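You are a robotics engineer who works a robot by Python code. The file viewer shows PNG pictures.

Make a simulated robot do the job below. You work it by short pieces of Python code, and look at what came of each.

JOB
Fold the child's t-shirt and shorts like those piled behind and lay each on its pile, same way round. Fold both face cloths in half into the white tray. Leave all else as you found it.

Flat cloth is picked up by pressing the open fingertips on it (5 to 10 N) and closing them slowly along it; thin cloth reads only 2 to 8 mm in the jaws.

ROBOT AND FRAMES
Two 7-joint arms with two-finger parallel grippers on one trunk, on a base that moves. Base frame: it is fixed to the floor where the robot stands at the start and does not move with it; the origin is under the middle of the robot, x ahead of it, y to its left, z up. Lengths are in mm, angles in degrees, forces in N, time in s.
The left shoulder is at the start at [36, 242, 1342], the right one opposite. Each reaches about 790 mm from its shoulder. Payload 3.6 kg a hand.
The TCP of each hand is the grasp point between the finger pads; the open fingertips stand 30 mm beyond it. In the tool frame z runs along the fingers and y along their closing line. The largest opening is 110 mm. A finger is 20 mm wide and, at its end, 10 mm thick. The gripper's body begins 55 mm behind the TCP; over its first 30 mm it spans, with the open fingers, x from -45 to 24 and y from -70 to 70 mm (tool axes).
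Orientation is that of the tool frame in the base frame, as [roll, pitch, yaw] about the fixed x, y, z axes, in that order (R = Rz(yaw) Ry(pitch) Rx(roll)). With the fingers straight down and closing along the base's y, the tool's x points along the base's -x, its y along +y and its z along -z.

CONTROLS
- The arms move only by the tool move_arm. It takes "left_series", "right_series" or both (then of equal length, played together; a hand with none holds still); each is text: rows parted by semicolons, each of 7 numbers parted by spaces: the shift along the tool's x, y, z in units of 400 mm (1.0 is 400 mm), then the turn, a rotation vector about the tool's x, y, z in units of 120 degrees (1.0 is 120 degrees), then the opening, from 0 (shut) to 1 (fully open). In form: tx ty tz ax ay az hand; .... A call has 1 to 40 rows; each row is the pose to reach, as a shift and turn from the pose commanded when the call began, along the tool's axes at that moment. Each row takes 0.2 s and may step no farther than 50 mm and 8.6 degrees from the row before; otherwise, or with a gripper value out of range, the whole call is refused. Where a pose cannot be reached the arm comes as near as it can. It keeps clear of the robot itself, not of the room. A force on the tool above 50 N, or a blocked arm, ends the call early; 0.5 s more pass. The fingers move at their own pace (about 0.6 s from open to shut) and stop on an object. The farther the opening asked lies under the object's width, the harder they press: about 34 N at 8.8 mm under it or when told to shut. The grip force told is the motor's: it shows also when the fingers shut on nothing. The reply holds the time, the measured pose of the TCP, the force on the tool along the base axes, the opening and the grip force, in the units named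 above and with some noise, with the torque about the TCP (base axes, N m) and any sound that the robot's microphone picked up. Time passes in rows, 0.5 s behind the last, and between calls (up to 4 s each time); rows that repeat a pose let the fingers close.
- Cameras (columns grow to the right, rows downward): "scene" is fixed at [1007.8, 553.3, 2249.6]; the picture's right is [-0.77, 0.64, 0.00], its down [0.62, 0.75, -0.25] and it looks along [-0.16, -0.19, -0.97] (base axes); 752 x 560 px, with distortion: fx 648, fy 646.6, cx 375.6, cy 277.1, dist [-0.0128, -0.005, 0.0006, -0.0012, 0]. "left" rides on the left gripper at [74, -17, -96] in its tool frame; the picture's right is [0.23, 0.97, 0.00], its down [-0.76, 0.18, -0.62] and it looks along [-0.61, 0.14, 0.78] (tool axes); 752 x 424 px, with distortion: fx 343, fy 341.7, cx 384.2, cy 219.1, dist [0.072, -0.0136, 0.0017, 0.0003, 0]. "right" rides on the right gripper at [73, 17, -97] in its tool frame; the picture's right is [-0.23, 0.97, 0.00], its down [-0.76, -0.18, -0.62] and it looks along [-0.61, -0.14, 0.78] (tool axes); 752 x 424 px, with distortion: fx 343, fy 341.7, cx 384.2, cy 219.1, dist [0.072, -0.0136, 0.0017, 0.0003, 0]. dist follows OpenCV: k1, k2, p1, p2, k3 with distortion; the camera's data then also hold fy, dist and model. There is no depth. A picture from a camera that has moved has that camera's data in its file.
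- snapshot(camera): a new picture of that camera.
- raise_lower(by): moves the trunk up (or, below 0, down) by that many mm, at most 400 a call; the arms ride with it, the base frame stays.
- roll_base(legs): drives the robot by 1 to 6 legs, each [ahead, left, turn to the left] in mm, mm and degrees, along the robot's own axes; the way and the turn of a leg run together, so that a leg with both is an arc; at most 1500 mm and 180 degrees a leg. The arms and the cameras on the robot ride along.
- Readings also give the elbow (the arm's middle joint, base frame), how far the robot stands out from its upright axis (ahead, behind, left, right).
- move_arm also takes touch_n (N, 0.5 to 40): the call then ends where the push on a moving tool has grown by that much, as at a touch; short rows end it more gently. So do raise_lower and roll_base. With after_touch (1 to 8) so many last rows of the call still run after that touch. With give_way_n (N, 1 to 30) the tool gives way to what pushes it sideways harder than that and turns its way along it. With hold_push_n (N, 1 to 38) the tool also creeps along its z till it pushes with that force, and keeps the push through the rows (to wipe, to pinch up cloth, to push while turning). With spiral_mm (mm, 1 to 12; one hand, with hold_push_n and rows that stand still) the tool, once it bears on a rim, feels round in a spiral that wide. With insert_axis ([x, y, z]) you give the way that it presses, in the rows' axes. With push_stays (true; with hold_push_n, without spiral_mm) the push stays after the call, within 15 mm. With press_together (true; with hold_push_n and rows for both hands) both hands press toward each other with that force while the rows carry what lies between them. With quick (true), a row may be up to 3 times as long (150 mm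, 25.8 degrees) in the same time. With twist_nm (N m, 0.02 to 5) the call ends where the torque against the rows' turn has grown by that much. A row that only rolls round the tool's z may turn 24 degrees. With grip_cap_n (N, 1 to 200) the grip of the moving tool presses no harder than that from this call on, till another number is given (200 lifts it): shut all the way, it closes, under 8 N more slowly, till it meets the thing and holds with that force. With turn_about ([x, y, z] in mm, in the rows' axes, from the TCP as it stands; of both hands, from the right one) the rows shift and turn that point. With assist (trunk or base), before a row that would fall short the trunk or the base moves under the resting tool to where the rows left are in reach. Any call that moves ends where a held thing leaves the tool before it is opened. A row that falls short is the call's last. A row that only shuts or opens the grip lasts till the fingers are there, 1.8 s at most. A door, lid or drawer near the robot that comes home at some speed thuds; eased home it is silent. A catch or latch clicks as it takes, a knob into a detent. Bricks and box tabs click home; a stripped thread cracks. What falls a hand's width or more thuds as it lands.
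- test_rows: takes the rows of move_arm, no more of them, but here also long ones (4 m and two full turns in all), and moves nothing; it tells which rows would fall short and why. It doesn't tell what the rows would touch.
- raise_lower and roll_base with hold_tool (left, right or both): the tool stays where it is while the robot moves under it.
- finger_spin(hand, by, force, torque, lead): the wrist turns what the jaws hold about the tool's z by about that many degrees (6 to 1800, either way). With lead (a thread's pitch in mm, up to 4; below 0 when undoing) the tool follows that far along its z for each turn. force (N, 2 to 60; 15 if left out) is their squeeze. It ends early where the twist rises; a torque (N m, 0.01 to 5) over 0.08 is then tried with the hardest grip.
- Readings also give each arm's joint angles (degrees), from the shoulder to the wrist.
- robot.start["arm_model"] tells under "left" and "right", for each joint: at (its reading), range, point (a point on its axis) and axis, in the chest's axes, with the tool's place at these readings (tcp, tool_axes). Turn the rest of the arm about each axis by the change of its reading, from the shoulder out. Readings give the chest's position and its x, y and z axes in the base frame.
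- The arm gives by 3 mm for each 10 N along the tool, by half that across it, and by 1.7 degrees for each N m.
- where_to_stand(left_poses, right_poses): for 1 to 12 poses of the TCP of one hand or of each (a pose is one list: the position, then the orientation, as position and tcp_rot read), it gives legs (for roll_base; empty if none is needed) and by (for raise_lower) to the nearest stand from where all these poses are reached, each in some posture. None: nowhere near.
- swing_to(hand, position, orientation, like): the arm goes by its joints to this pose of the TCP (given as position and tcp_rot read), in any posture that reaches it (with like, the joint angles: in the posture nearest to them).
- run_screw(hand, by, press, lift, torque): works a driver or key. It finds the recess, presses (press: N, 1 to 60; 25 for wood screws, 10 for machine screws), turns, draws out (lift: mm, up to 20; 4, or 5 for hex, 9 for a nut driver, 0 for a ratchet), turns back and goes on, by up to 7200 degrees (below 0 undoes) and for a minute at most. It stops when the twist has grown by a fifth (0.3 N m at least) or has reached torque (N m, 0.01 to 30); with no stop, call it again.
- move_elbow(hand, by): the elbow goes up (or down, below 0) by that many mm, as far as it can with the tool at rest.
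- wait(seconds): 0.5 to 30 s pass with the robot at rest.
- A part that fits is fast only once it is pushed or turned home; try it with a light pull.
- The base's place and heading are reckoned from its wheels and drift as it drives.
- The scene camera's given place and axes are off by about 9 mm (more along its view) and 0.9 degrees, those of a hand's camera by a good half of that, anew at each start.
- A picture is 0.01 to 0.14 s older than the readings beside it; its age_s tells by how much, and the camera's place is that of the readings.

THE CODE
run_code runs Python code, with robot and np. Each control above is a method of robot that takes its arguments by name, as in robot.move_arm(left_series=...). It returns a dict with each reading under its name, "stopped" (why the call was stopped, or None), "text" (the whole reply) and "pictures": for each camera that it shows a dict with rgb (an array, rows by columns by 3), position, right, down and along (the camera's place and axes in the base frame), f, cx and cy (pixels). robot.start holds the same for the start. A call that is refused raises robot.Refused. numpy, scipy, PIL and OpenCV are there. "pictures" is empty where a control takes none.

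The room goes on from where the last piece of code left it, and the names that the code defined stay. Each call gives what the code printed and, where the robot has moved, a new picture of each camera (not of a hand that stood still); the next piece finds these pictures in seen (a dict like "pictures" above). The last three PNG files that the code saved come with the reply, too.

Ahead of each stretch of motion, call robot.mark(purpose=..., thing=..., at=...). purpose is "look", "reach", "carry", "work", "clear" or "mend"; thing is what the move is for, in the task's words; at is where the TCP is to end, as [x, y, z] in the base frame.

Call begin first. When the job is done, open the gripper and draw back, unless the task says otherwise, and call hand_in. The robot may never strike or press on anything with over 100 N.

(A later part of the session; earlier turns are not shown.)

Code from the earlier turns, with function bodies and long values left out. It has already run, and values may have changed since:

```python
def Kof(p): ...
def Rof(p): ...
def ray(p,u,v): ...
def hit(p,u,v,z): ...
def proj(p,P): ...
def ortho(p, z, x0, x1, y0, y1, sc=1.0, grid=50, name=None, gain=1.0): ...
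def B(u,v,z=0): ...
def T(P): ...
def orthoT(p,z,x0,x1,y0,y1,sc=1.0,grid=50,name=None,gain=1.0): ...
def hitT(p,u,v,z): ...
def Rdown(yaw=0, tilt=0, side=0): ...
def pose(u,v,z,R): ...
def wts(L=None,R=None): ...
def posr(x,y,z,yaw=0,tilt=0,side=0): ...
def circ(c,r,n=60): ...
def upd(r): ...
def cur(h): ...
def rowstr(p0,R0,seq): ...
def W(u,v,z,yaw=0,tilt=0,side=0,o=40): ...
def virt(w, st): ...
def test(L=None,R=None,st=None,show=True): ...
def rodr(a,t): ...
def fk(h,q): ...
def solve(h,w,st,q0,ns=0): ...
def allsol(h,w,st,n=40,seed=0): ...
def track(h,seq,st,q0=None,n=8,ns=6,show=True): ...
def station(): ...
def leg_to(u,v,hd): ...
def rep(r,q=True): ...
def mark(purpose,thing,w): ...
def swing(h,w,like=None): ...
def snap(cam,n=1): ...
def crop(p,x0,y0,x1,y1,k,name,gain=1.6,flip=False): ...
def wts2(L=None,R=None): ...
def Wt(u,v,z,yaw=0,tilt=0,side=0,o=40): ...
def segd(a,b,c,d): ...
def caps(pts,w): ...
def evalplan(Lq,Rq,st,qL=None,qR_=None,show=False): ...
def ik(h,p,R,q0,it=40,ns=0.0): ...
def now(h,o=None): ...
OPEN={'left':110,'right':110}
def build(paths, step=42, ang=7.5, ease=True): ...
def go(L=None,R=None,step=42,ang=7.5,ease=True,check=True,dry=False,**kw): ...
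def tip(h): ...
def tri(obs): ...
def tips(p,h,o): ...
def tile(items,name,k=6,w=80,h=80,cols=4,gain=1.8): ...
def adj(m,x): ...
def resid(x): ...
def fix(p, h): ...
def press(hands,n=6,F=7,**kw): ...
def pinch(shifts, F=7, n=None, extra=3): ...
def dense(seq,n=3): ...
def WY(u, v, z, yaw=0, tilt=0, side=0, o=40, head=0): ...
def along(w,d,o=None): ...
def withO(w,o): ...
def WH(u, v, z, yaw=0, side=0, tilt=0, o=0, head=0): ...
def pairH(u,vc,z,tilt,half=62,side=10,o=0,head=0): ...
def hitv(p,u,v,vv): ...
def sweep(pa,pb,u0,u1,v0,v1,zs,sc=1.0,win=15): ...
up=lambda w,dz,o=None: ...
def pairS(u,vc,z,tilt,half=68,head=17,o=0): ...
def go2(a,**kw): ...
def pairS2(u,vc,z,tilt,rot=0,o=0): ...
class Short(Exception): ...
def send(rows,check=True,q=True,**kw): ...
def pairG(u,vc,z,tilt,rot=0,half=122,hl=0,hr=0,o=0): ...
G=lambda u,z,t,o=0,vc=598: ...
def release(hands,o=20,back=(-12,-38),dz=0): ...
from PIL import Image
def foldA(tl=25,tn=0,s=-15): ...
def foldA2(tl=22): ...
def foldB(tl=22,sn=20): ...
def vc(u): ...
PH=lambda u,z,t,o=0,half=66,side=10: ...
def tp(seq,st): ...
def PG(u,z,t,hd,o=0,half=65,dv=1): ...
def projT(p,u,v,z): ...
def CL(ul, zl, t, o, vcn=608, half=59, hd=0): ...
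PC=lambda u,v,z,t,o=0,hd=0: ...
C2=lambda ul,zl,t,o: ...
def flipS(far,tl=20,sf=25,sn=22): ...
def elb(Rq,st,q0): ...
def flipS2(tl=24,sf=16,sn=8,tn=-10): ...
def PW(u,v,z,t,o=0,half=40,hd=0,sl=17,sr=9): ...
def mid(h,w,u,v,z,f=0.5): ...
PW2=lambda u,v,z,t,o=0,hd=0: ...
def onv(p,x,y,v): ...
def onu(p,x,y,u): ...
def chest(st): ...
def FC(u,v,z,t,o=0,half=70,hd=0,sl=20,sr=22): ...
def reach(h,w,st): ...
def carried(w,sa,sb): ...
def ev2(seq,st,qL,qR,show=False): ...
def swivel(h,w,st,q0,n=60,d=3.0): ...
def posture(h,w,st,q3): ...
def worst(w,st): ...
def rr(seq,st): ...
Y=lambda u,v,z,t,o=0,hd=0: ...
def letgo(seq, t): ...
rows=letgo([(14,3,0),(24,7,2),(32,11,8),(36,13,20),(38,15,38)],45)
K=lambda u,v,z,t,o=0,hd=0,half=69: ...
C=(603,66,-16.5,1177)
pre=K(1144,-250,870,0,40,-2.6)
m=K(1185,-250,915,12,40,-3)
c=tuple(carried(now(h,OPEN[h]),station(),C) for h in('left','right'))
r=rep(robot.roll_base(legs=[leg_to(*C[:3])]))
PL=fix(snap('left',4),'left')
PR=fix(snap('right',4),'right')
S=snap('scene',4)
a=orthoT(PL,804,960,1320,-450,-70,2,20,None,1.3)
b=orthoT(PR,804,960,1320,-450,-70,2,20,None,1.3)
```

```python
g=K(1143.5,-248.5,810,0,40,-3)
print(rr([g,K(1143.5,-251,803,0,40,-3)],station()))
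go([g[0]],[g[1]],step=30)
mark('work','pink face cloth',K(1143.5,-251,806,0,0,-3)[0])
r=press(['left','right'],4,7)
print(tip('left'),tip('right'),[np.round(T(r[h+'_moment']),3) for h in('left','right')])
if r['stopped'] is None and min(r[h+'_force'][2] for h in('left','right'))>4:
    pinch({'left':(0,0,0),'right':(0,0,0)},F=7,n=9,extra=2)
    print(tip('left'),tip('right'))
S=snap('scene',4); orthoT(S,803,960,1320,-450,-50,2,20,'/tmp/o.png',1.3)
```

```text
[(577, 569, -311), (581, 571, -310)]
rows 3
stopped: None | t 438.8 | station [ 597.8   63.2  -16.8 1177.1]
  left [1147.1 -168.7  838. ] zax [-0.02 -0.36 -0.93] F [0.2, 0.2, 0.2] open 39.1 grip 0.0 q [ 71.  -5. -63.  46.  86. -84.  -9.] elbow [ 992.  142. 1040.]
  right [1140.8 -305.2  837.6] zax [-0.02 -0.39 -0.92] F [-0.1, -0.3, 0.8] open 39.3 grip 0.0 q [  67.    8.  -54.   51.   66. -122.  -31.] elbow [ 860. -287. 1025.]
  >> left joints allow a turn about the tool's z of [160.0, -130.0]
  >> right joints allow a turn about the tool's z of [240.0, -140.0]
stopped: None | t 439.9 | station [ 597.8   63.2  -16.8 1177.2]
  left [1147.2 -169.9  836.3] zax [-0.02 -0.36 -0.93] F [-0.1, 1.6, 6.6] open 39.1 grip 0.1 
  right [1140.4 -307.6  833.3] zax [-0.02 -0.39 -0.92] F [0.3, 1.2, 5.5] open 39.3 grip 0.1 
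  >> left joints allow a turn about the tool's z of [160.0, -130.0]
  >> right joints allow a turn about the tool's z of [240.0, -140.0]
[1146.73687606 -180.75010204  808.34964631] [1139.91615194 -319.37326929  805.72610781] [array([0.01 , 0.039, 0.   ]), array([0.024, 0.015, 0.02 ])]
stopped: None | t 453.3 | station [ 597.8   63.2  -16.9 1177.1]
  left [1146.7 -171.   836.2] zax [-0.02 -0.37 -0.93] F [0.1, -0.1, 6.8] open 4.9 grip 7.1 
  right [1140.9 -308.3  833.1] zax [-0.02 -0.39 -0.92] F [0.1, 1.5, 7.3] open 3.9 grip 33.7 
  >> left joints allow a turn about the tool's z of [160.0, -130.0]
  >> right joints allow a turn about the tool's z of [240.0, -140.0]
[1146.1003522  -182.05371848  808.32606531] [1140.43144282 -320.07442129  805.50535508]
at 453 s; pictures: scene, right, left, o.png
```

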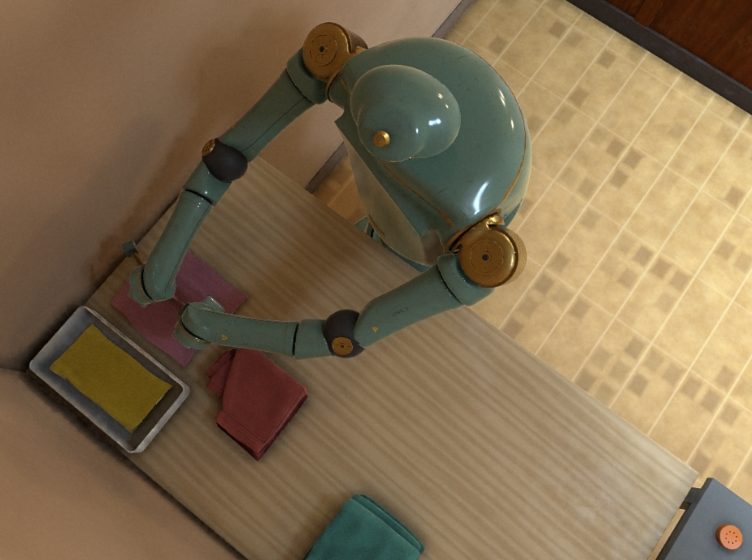

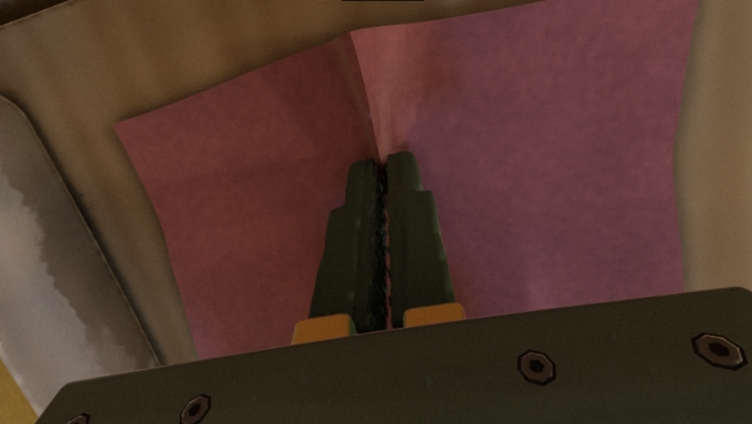

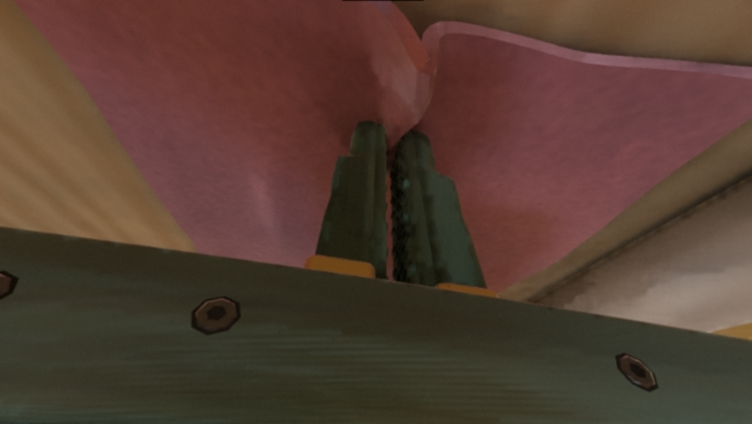

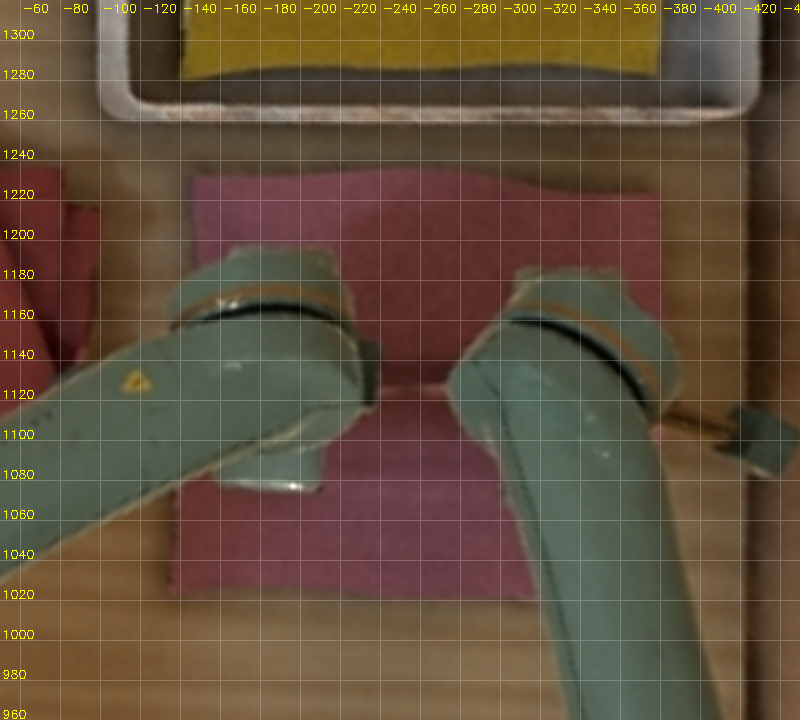

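```python
K=lambda u,v,z,t,o=0,hd=0,half=68.7:FC(u,v,z,t,o,half,hd,21,23)
seq=[K(1143.3,-251,850,0,0,-2.6),K(1146,-252,900,3,0,-3),K(1163,-255,932,11,0,-4.3)]
Bs=(656,27,-12.7,1177)
print(rr(seq,station()), rr([K(1292,-245,894,20),K(1355,-245,872,37),K(1378,-245,868,45)],Bs))
mark('work','pink face cloth',seq[-1][0])
r=go([p[0] for p in seq],[p[1] for p in seq],step=24,ang=5)
if r['stopped'] is None and min(r['left_opening'],r['right_opening'])>2:
    mark('carry','pink face cloth',K(1378,-245,868,45)[0])
    r=rep(robot.roll_base(legs=[leg_to(*Bs[:3])]))
PL=fix(snap('left',4),'left'); PR=fix(snap('right',4),'right'); S=snap('scene',4)
a=orthoT(PL,850,1180,1500,-450,-50,2,20,None,1.3); b=orthoT(PR,850,1180,1500,-450,-50,2,20,None,1.3)
Image.fromarray(np.hstack([a,b])).save('/tmp/o.png')
crop(S,0,220,300,500,4,'/tmp/s.png',1.3)
print(tip('left'),tip('right'))
```

```text
[(568, 559, -326), (555, 543, -344), (547, 529, -358)] [(564, 553, -347), (581, 573, -320), (588, 581, -307)]
rows 6
stopped: None | t 455.7 | station [ 597.8   63.2  -16.8 1177.2]
  left [1164.5 -175.9  955.2] zax [ 0.15 -0.36 -0.92] F [-0.2, -0.3, -0.3] open 4.7 grip 6.4 q [ 79.  -2. -62.  60.  86. -96.   3.] elbow [1015.  152. 1083.]
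  right [1153.1 -312.4  955.8] zax [ 0.14 -0.41 -0.9 ] F [-0.1, 0.4, 0.3] open 3.6 grip 33.7 q [  70.   12.  -45.   70.   75. -140.  -17.] elbow [ 859. -314. 1044.]
  >> left joints allow a turn about the tool's z of [160.0, -140.0]
  >> right joints allow a turn about the tool's z of [240.0, -150.0]
stopped: None | t 457.9 | station [ 657.    28.   -12.7 1176.7]
  left [1239.9 -171.5  955. ] zax [ 0.17 -0.35 -0.92] F [0.3, 0.3, -0.7] open 4.7 grip 6.3 q [ 79.  -2. -62.  60.  86. -96.   3.] elbow [1068.  145. 1082.]
  right [1238.5 -308.3  955. ] zax [ 0.17 -0.4  -0.9 ] F [0.2, 0.2, 0.2] open 3.6 grip 33.2 q [  70.   12.  -45.   70.   75. -140.  -17.] elbow [ 945. -331. 1044.]
[1245.0942633  -181.92194051  927.35570925] [1243.68171966 -320.10519413  927.92864744]
at 460 s; pictures: scene, right, left, o.png, s.png
```

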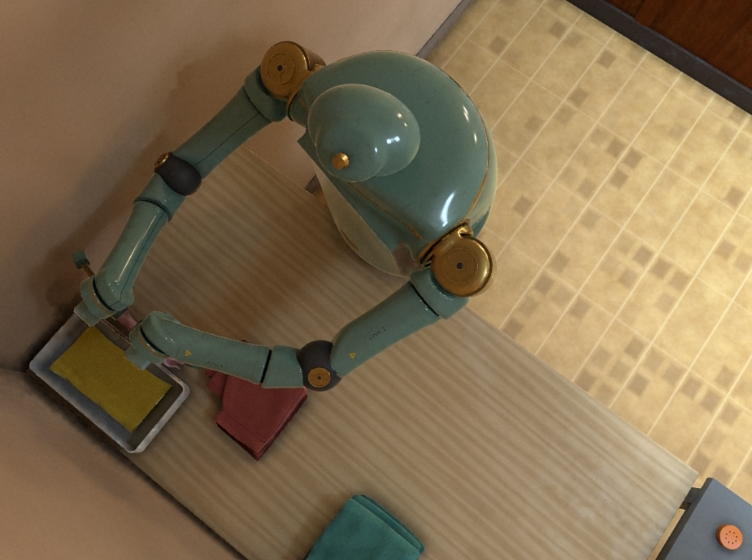

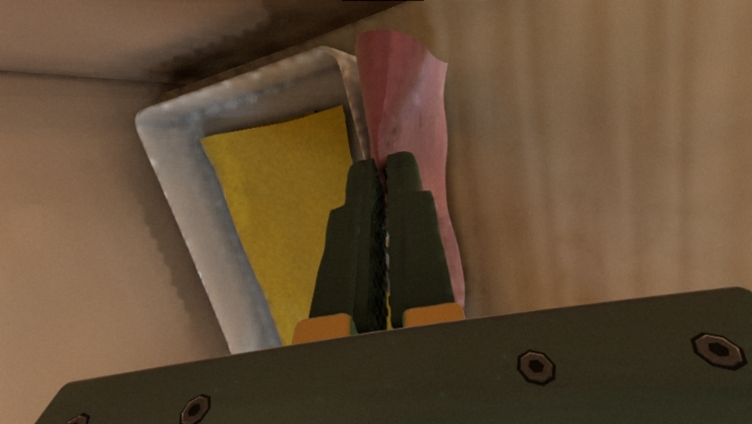

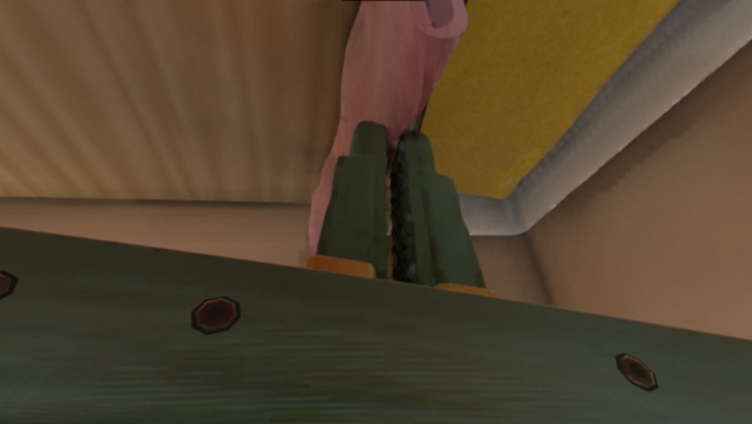

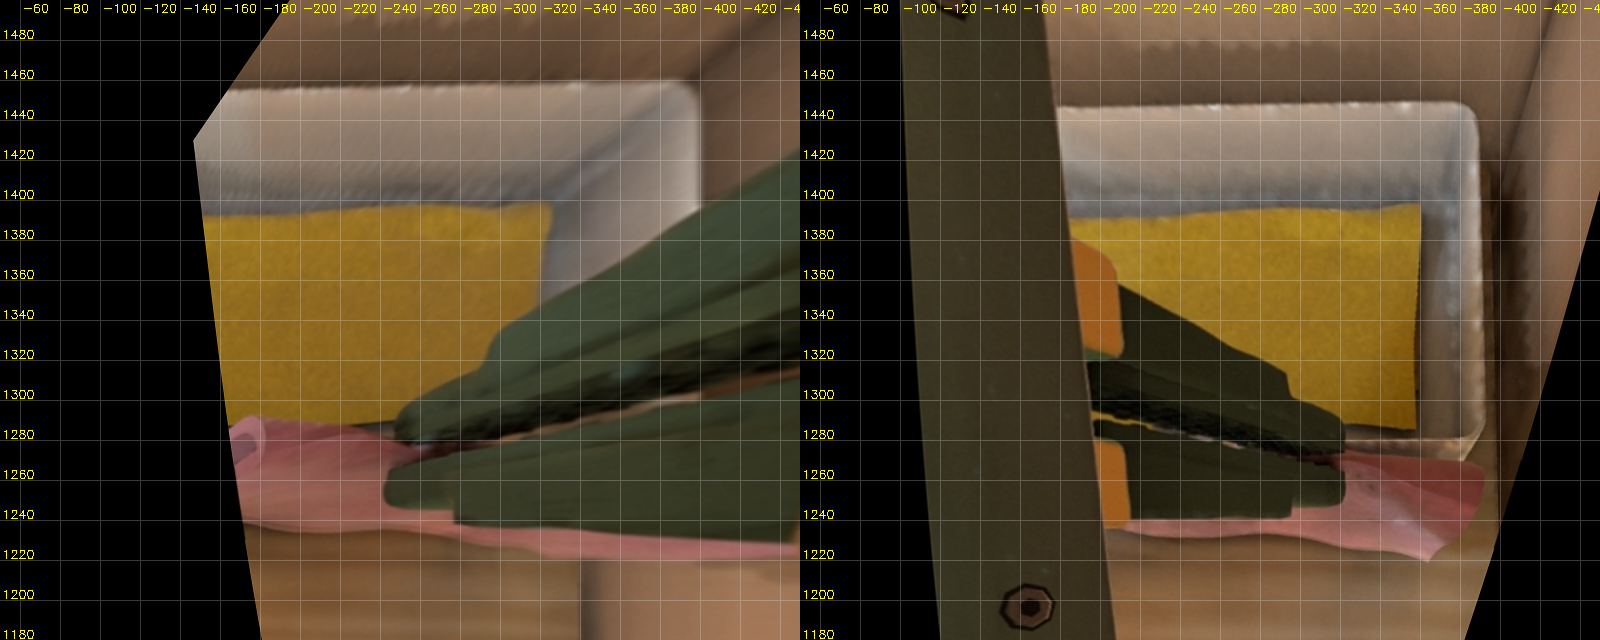

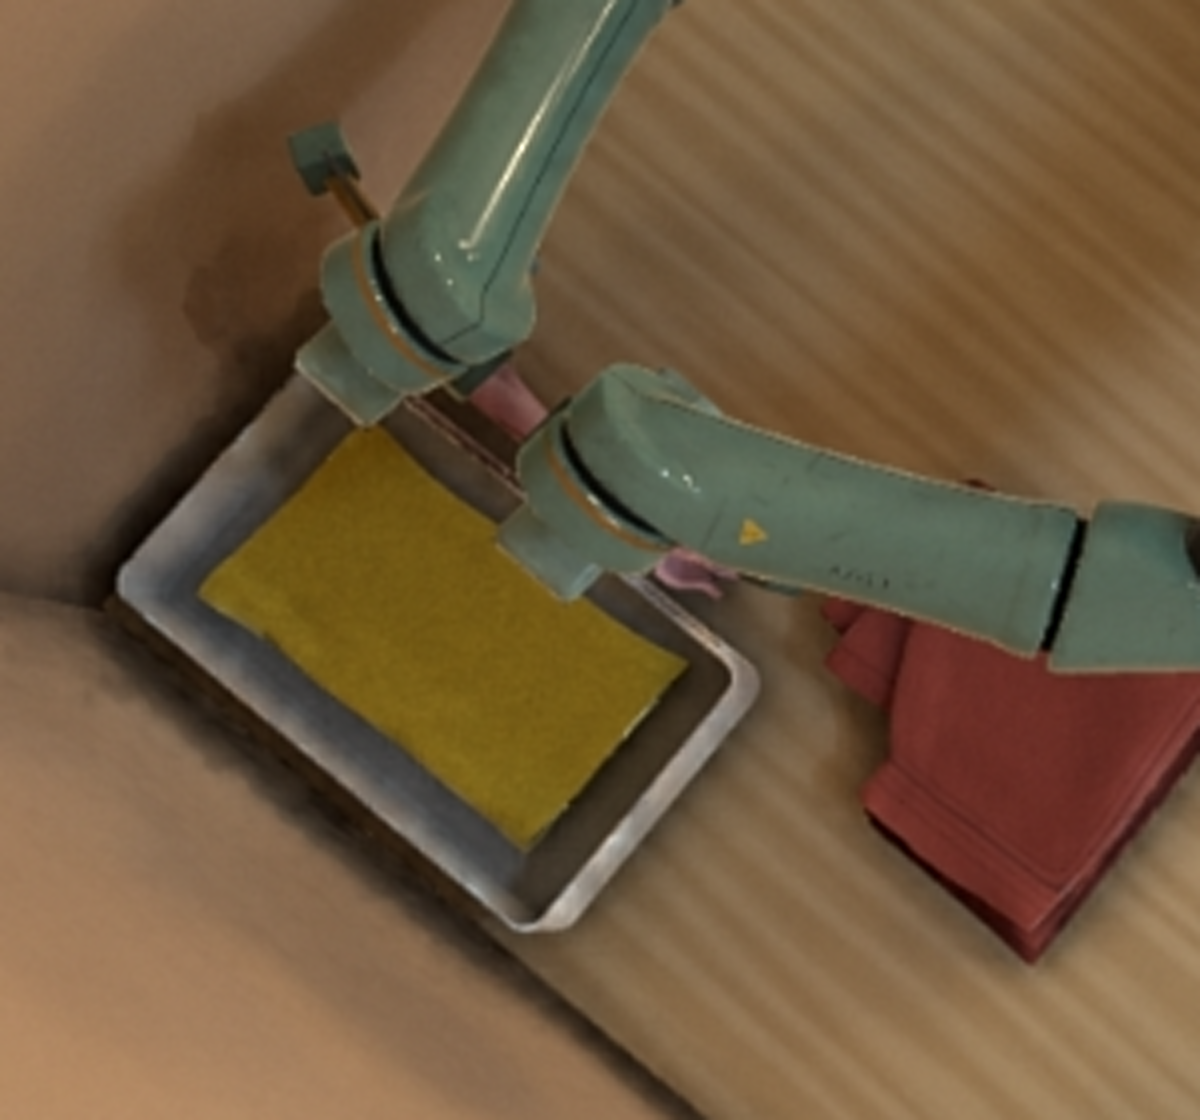

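```python
sw=[K(1266,-247,910,14,0,0),K(1294,-243,895,20,0,.6),K(1329,-241,881,30,0,.6),K(1355,-241,873,37,0,.6),K(1381,-241,869,45,0,.6)]
print(rr(sw,station()))
go([p[0] for p in sw],[p[1] for p in sw],step=14,ang=4)
PL=fix(snap('left',4),'left'); PR=fix(snap('right',4),'right'); S=snap('scene',4)
crop(S,0,220,300,500,4,'/tmp/s.png',1.3)
a=orthoT(PL,820,1240,1500,-420,-80,2,20,None,1.5); b=orthoT(PR,820,1240,1500,-420,-80,2,20,None,1.5)
Image.fromarray(np.hstack([a,b])).save('/tmp/o.png')
print(tip('left'),tip('right'))
```

```text
[(557, 543, -358), (563, 554, -345), (569, 562, -334), (578, 572, -320), (587, 582, -303)]
rows 11
stopped: None | t 463.5 | station [ 656.8   28.1  -12.7 1177. ]
  left [1360.5 -161.7  890. ] zax [ 0.67 -0.35 -0.66] F [-0.4, 0.0, -0.4] open 4.5 grip 6.0 q [ 76.  -6. -73.  39.  42. -50. -14.] elbow [1052.  126. 1061.]
  right [1361.1 -297.9  888.8] zax [ 0.66 -0.38 -0.65] F [-0.3, 0.1, 0.3] open 3.5 grip 33.7 q [ 72.   7. -62.  44.  30. -68. -29.] elbow [ 957. -298. 1047.]
  >> left joints allow a turn about the tool's z of [160.0, -140.0]
  >> right joints allow a turn about the tool's z of [240.0, -160.0]
[1380.49139245 -172.22079904  870.27495257] [1380.85607748 -309.2943826   869.31743034]
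at 464 s; pictures: scene, right, left, s.png, o.png
```

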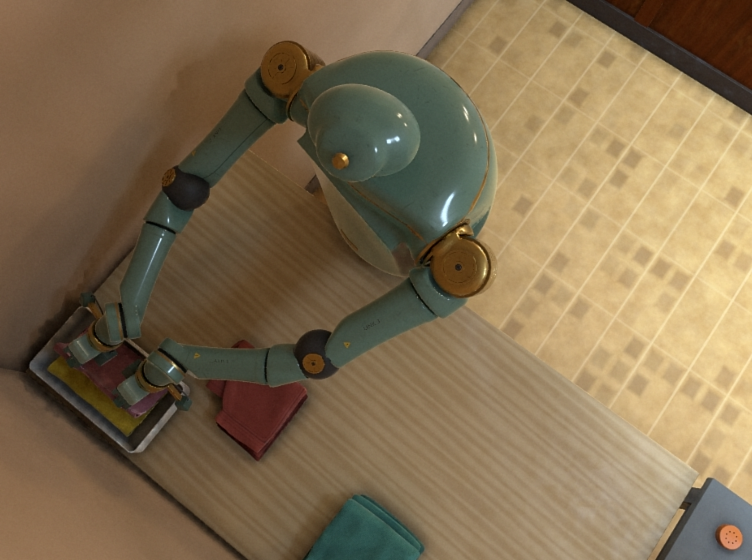

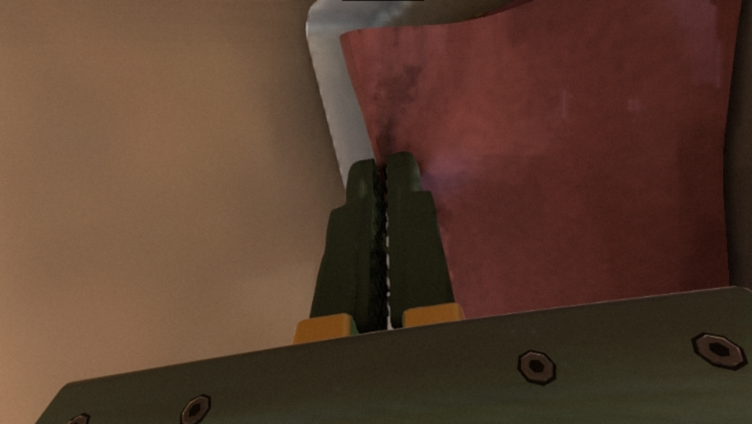

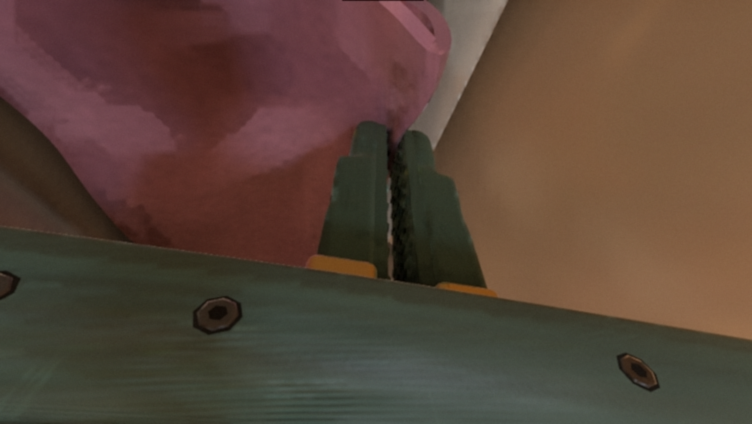

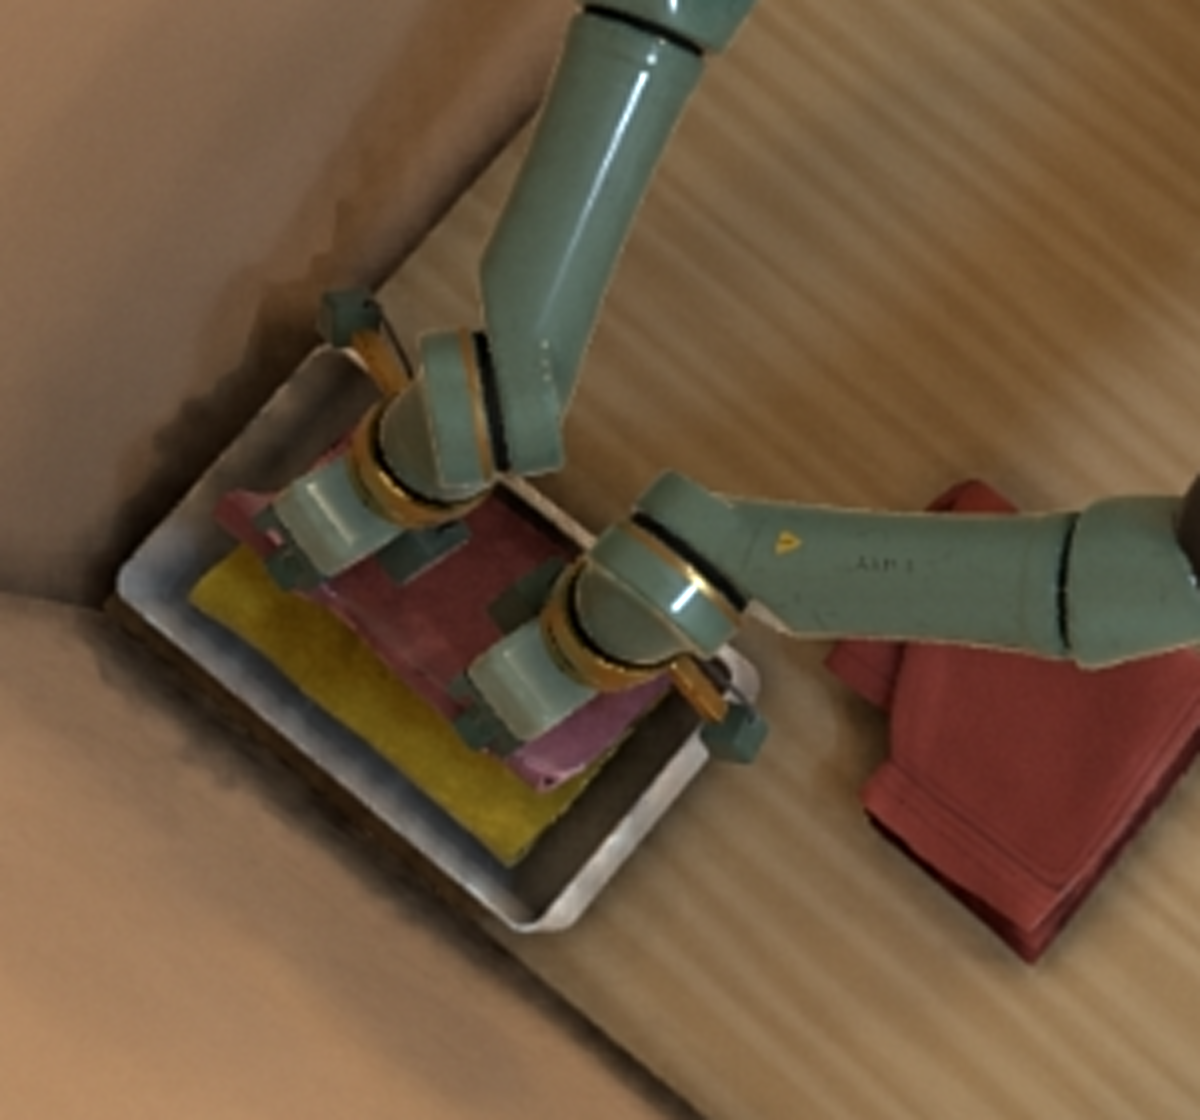

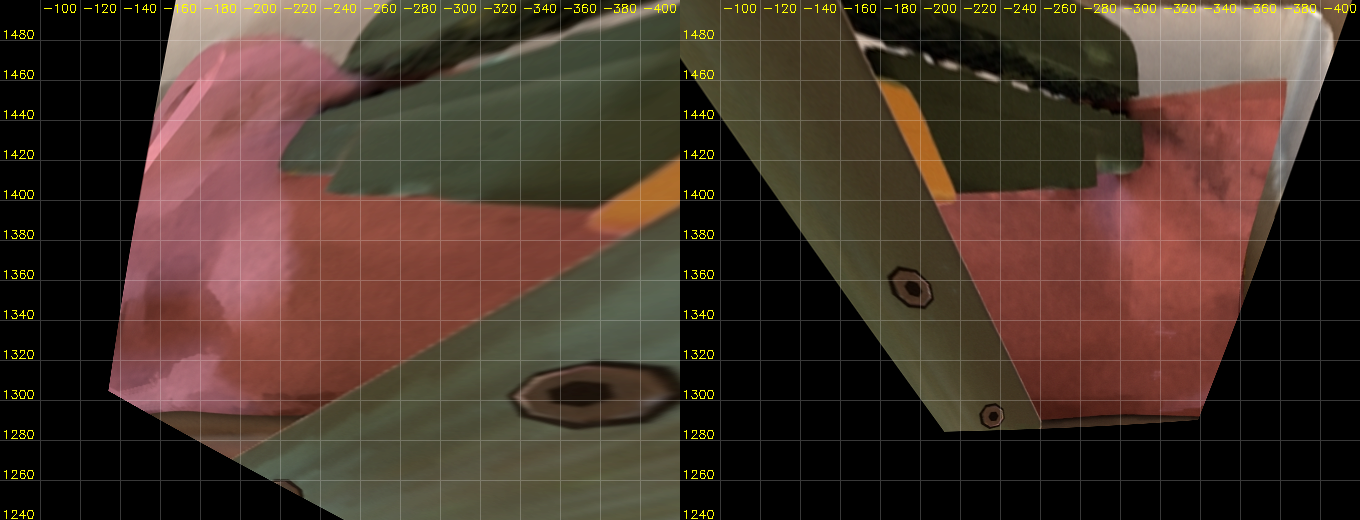

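```python
S=snap('scene',8)
orthoT(S,812,1240,1460,-440,-80,4,20,'/tmp/s.png',1.6)
crop(PL,0,0,480,260,3,'/tmp/l.png',2.0)
```

```text
at 464 s; pictures: s.png, l.png
```

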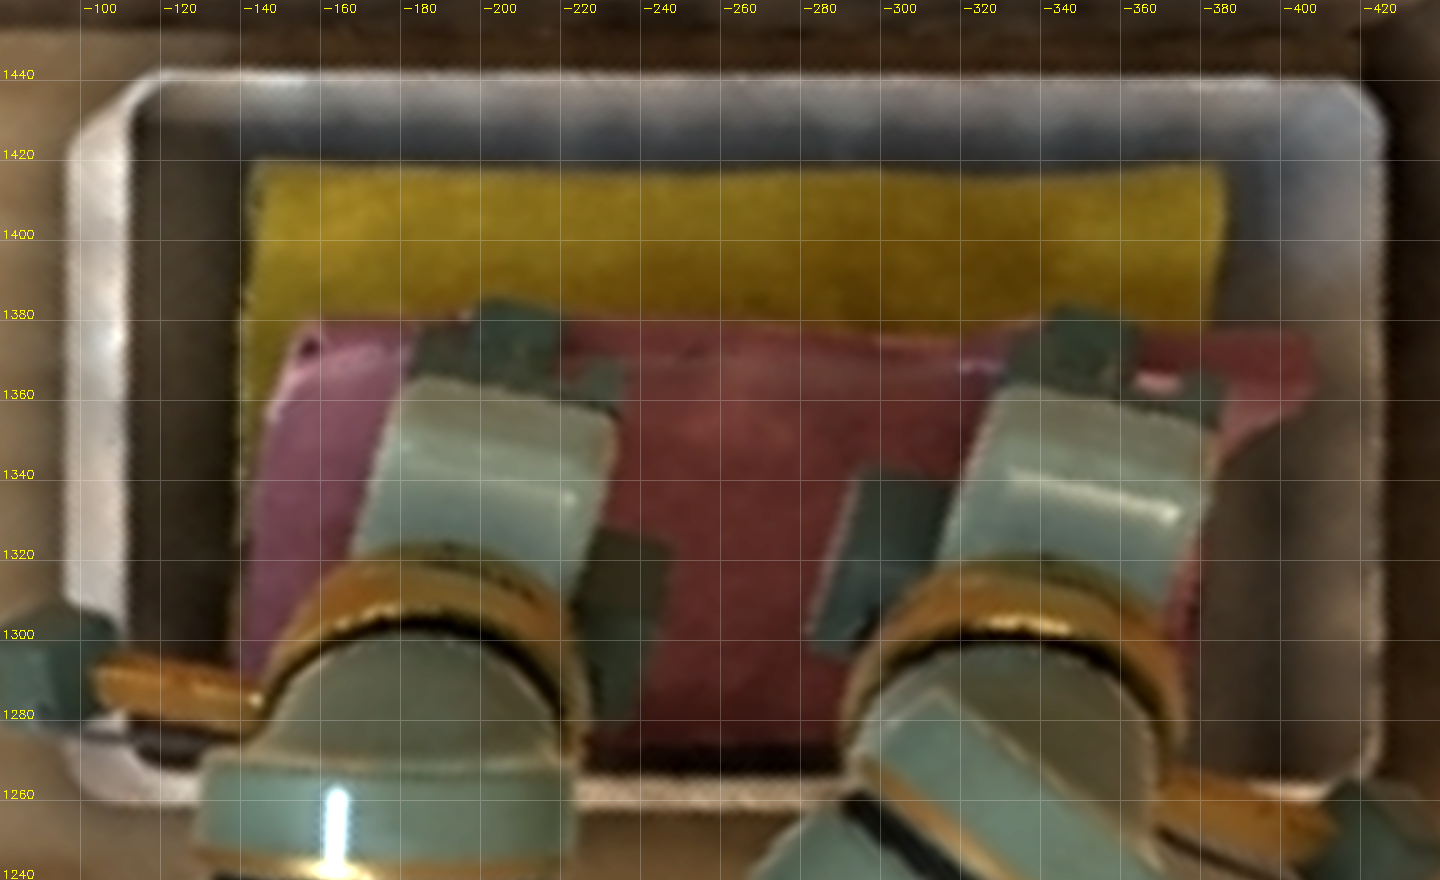

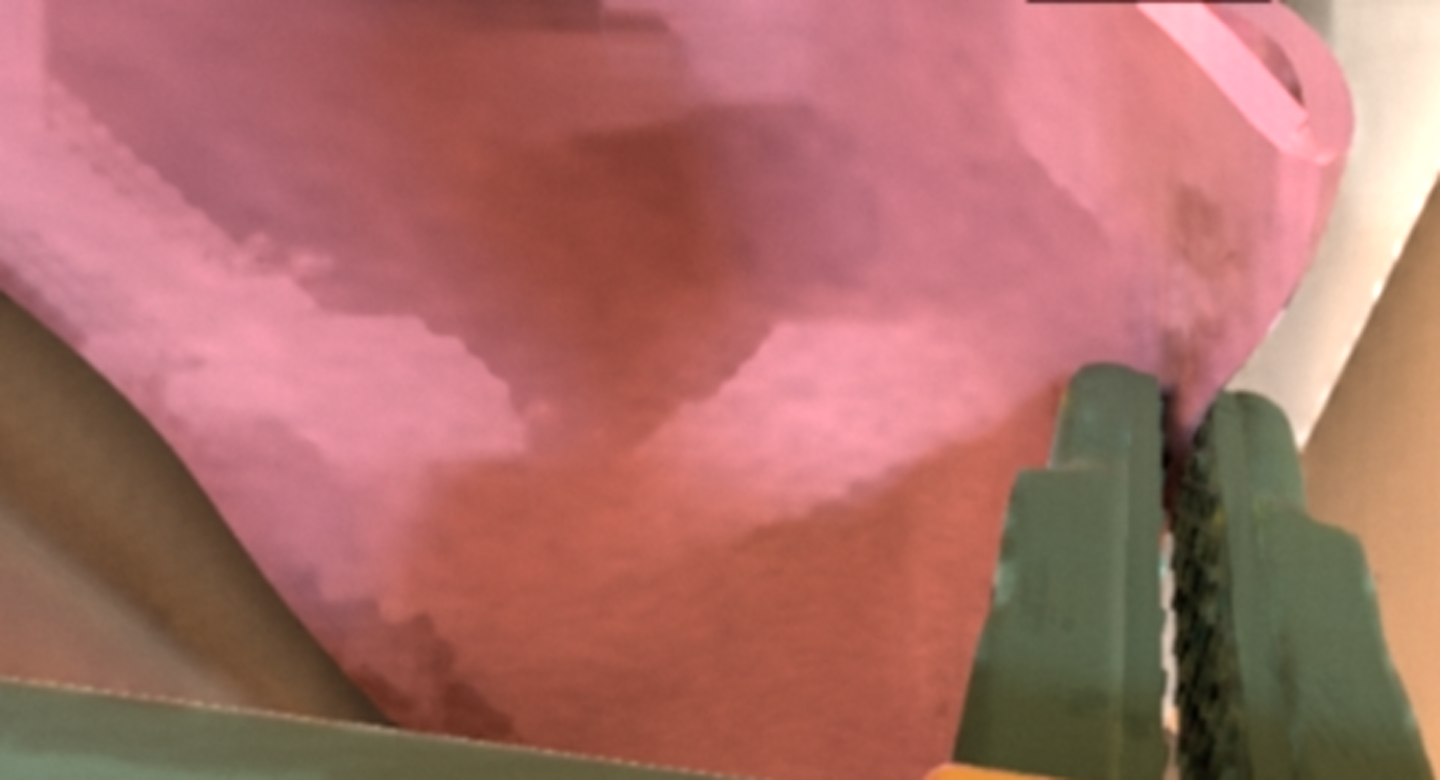

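```python
rows=letgo([(14,3,0),(24,7,2),(32,11,8),(36,13,20),(38,15,38)],45)
for i,h in enumerate(('left','right')):
    e=K(1338,-225,935,34,44)[i]; w=rows[h][-1]
    rows[h]+=dense([w,e],2)[1:]
print(rr(list(zip(rows['left'],rows['right'])),station()))
mark('clear','pink face cloth',rows['left'][-1])
send(rows)
PL=fix(snap('left',4),'left'); PR=fix(snap('right',4),'right'); S=snap('scene',6)
orthoT(S,818,1240,1460,-440,-80,4,20,'/tmp/s.png',1.6)
crop(PR,280,0,660,330,3,'/tmp/r.png',1.8)
```

```text
[(588, 582, -303), (588, 583, -302), (585, 579, -308), (577, 570, -323), (565, 556, -342), (557, 552, -341), (550, 552, -337)]
stopped: None | t 465.9 | station [ 656.8   28.1  -12.7 1176.9]
  left [1323.1 -145.6  958.5] zax [ 0.52 -0.35 -0.78] F [0.3, 0.3, -0.3] open 44.5 grip 0.0 q [ 79.   2. -66.  60.  62. -76.  -8.] elbow [1074.  168. 1079.]
  right [1323.2 -281.3  958.2] zax [ 0.51 -0.39 -0.76] F [0.1, 0.2, 0.5] open 43.7 grip 0.0 q [  74.    8.  -53.   60.   46. -100.  -28.] elbow [ 959. -310. 1058.]
  >> left joints allow a turn about the tool's z of [160.0, -130.0]
  >> right joints allow a turn about the tool's z of [240.0, -150.0]
at 466 s; pictures: scene, right, left, s.png, r.png
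```

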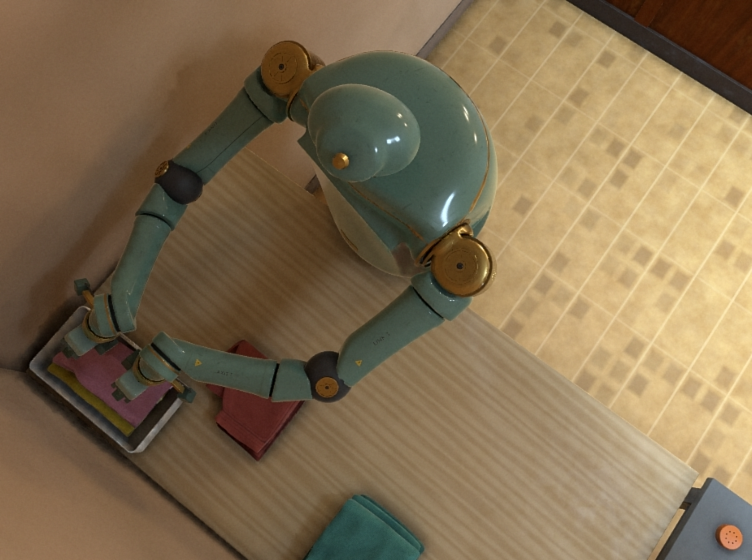

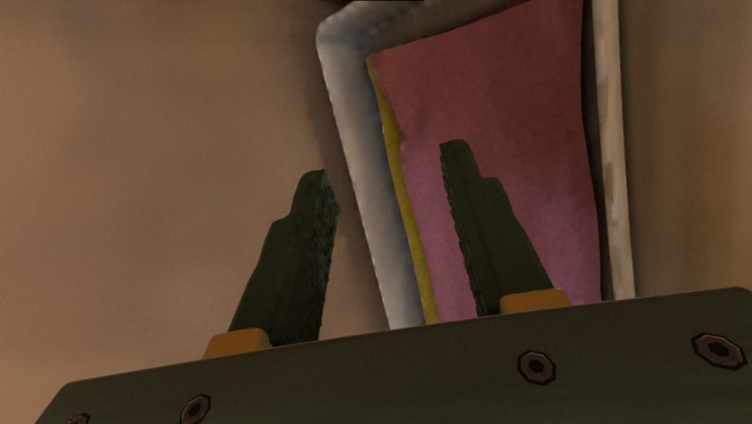

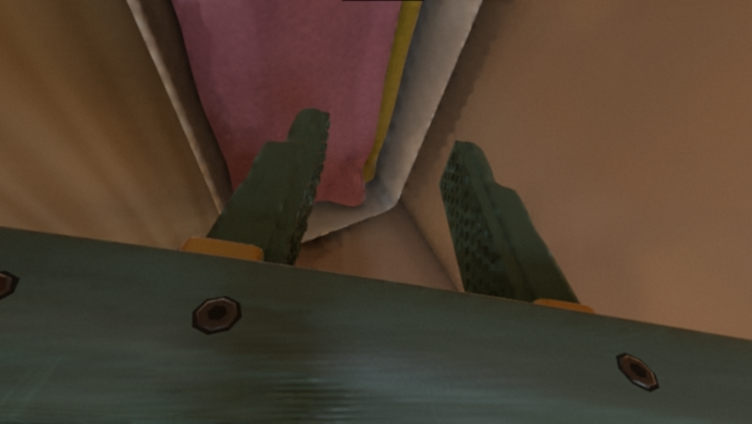

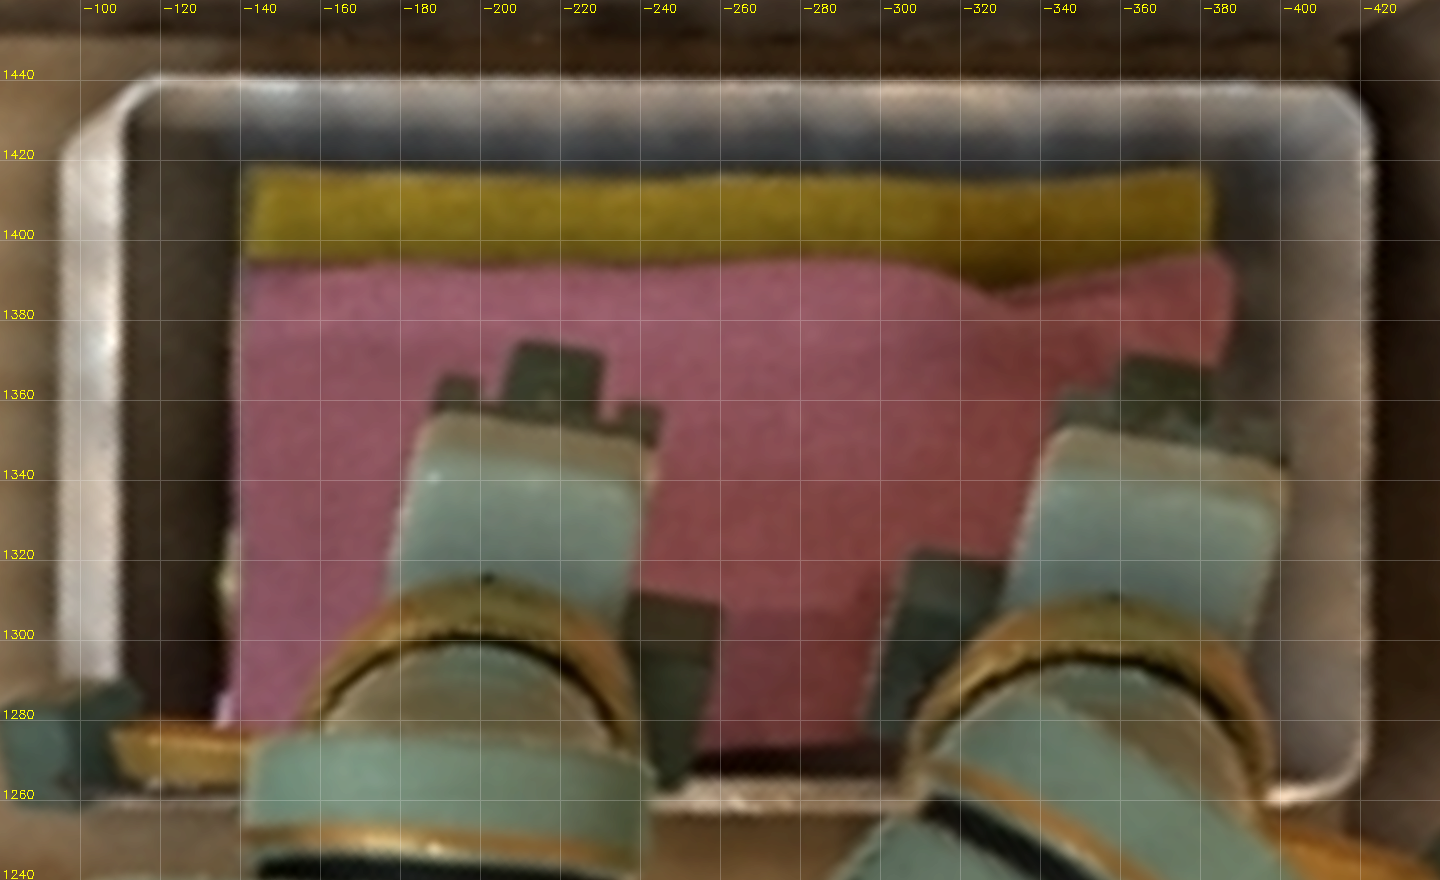

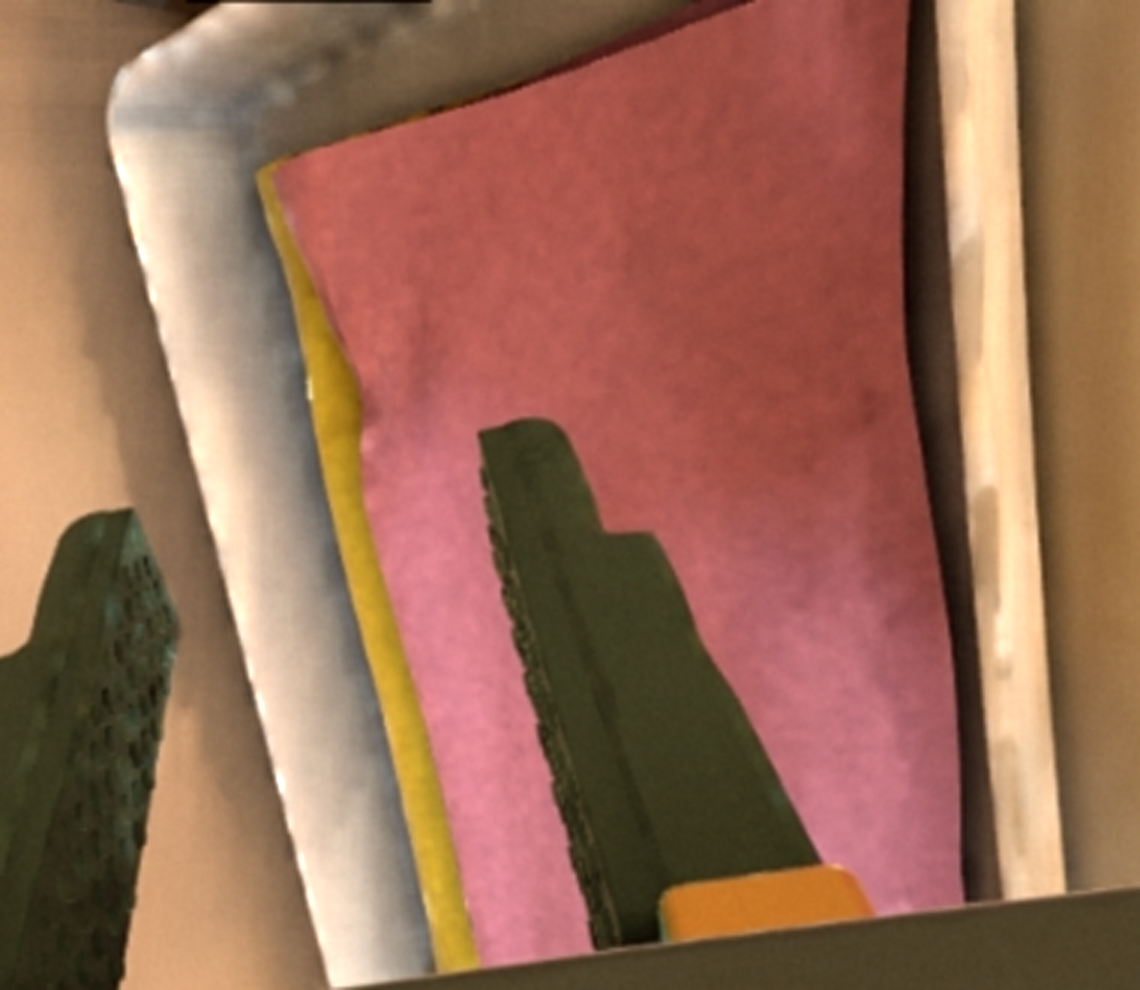

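```python
e=K(1280,-150,965,22,70)
print(rr([e],station()))
mark('clear','face cloths',e[0])
go([e[0]],[e[1]],step=35)
PL=fix(snap('left',6),'left'); PR=fix(snap('right',6),'right'); S=snap('scene',6)
crop(PL,130,0,650,300,3,'/tmp/l.png',1.8)
crop(PR,180,0,600,330,3,'/tmp/r.png',1.8)
```

```text
[(488, 535, -313)]
rows 3
stopped: None | t 467.4 | station [ 656.8   28.1  -12.7 1177.4]
  left [1269.3  -70.2  989.6] zax [ 0.35 -0.36 -0.86] F [0.1, 0.2, -0.6] open 69.5 grip 0.1 q [ 78.  17. -61.  84.  83. -96.   4.] elbow [1083.  251. 1076.]
  right [1269.8 -206.9  991.3] zax [ 0.34 -0.39 -0.85] F [-0.1, -0.2, 0.6] open 69.7 grip 0.1 q [  73.   -0.  -46.   67.   63. -136.  -12.] elbow [ 967. -266. 1055.]
  >> left joints allow a turn about the tool's z of [160.0, -140.0]
  >> right joints allow a turn about the tool's z of [210.0, -160.0]
at 467 s; pictures: scene, right, left, l.png, r.png
```

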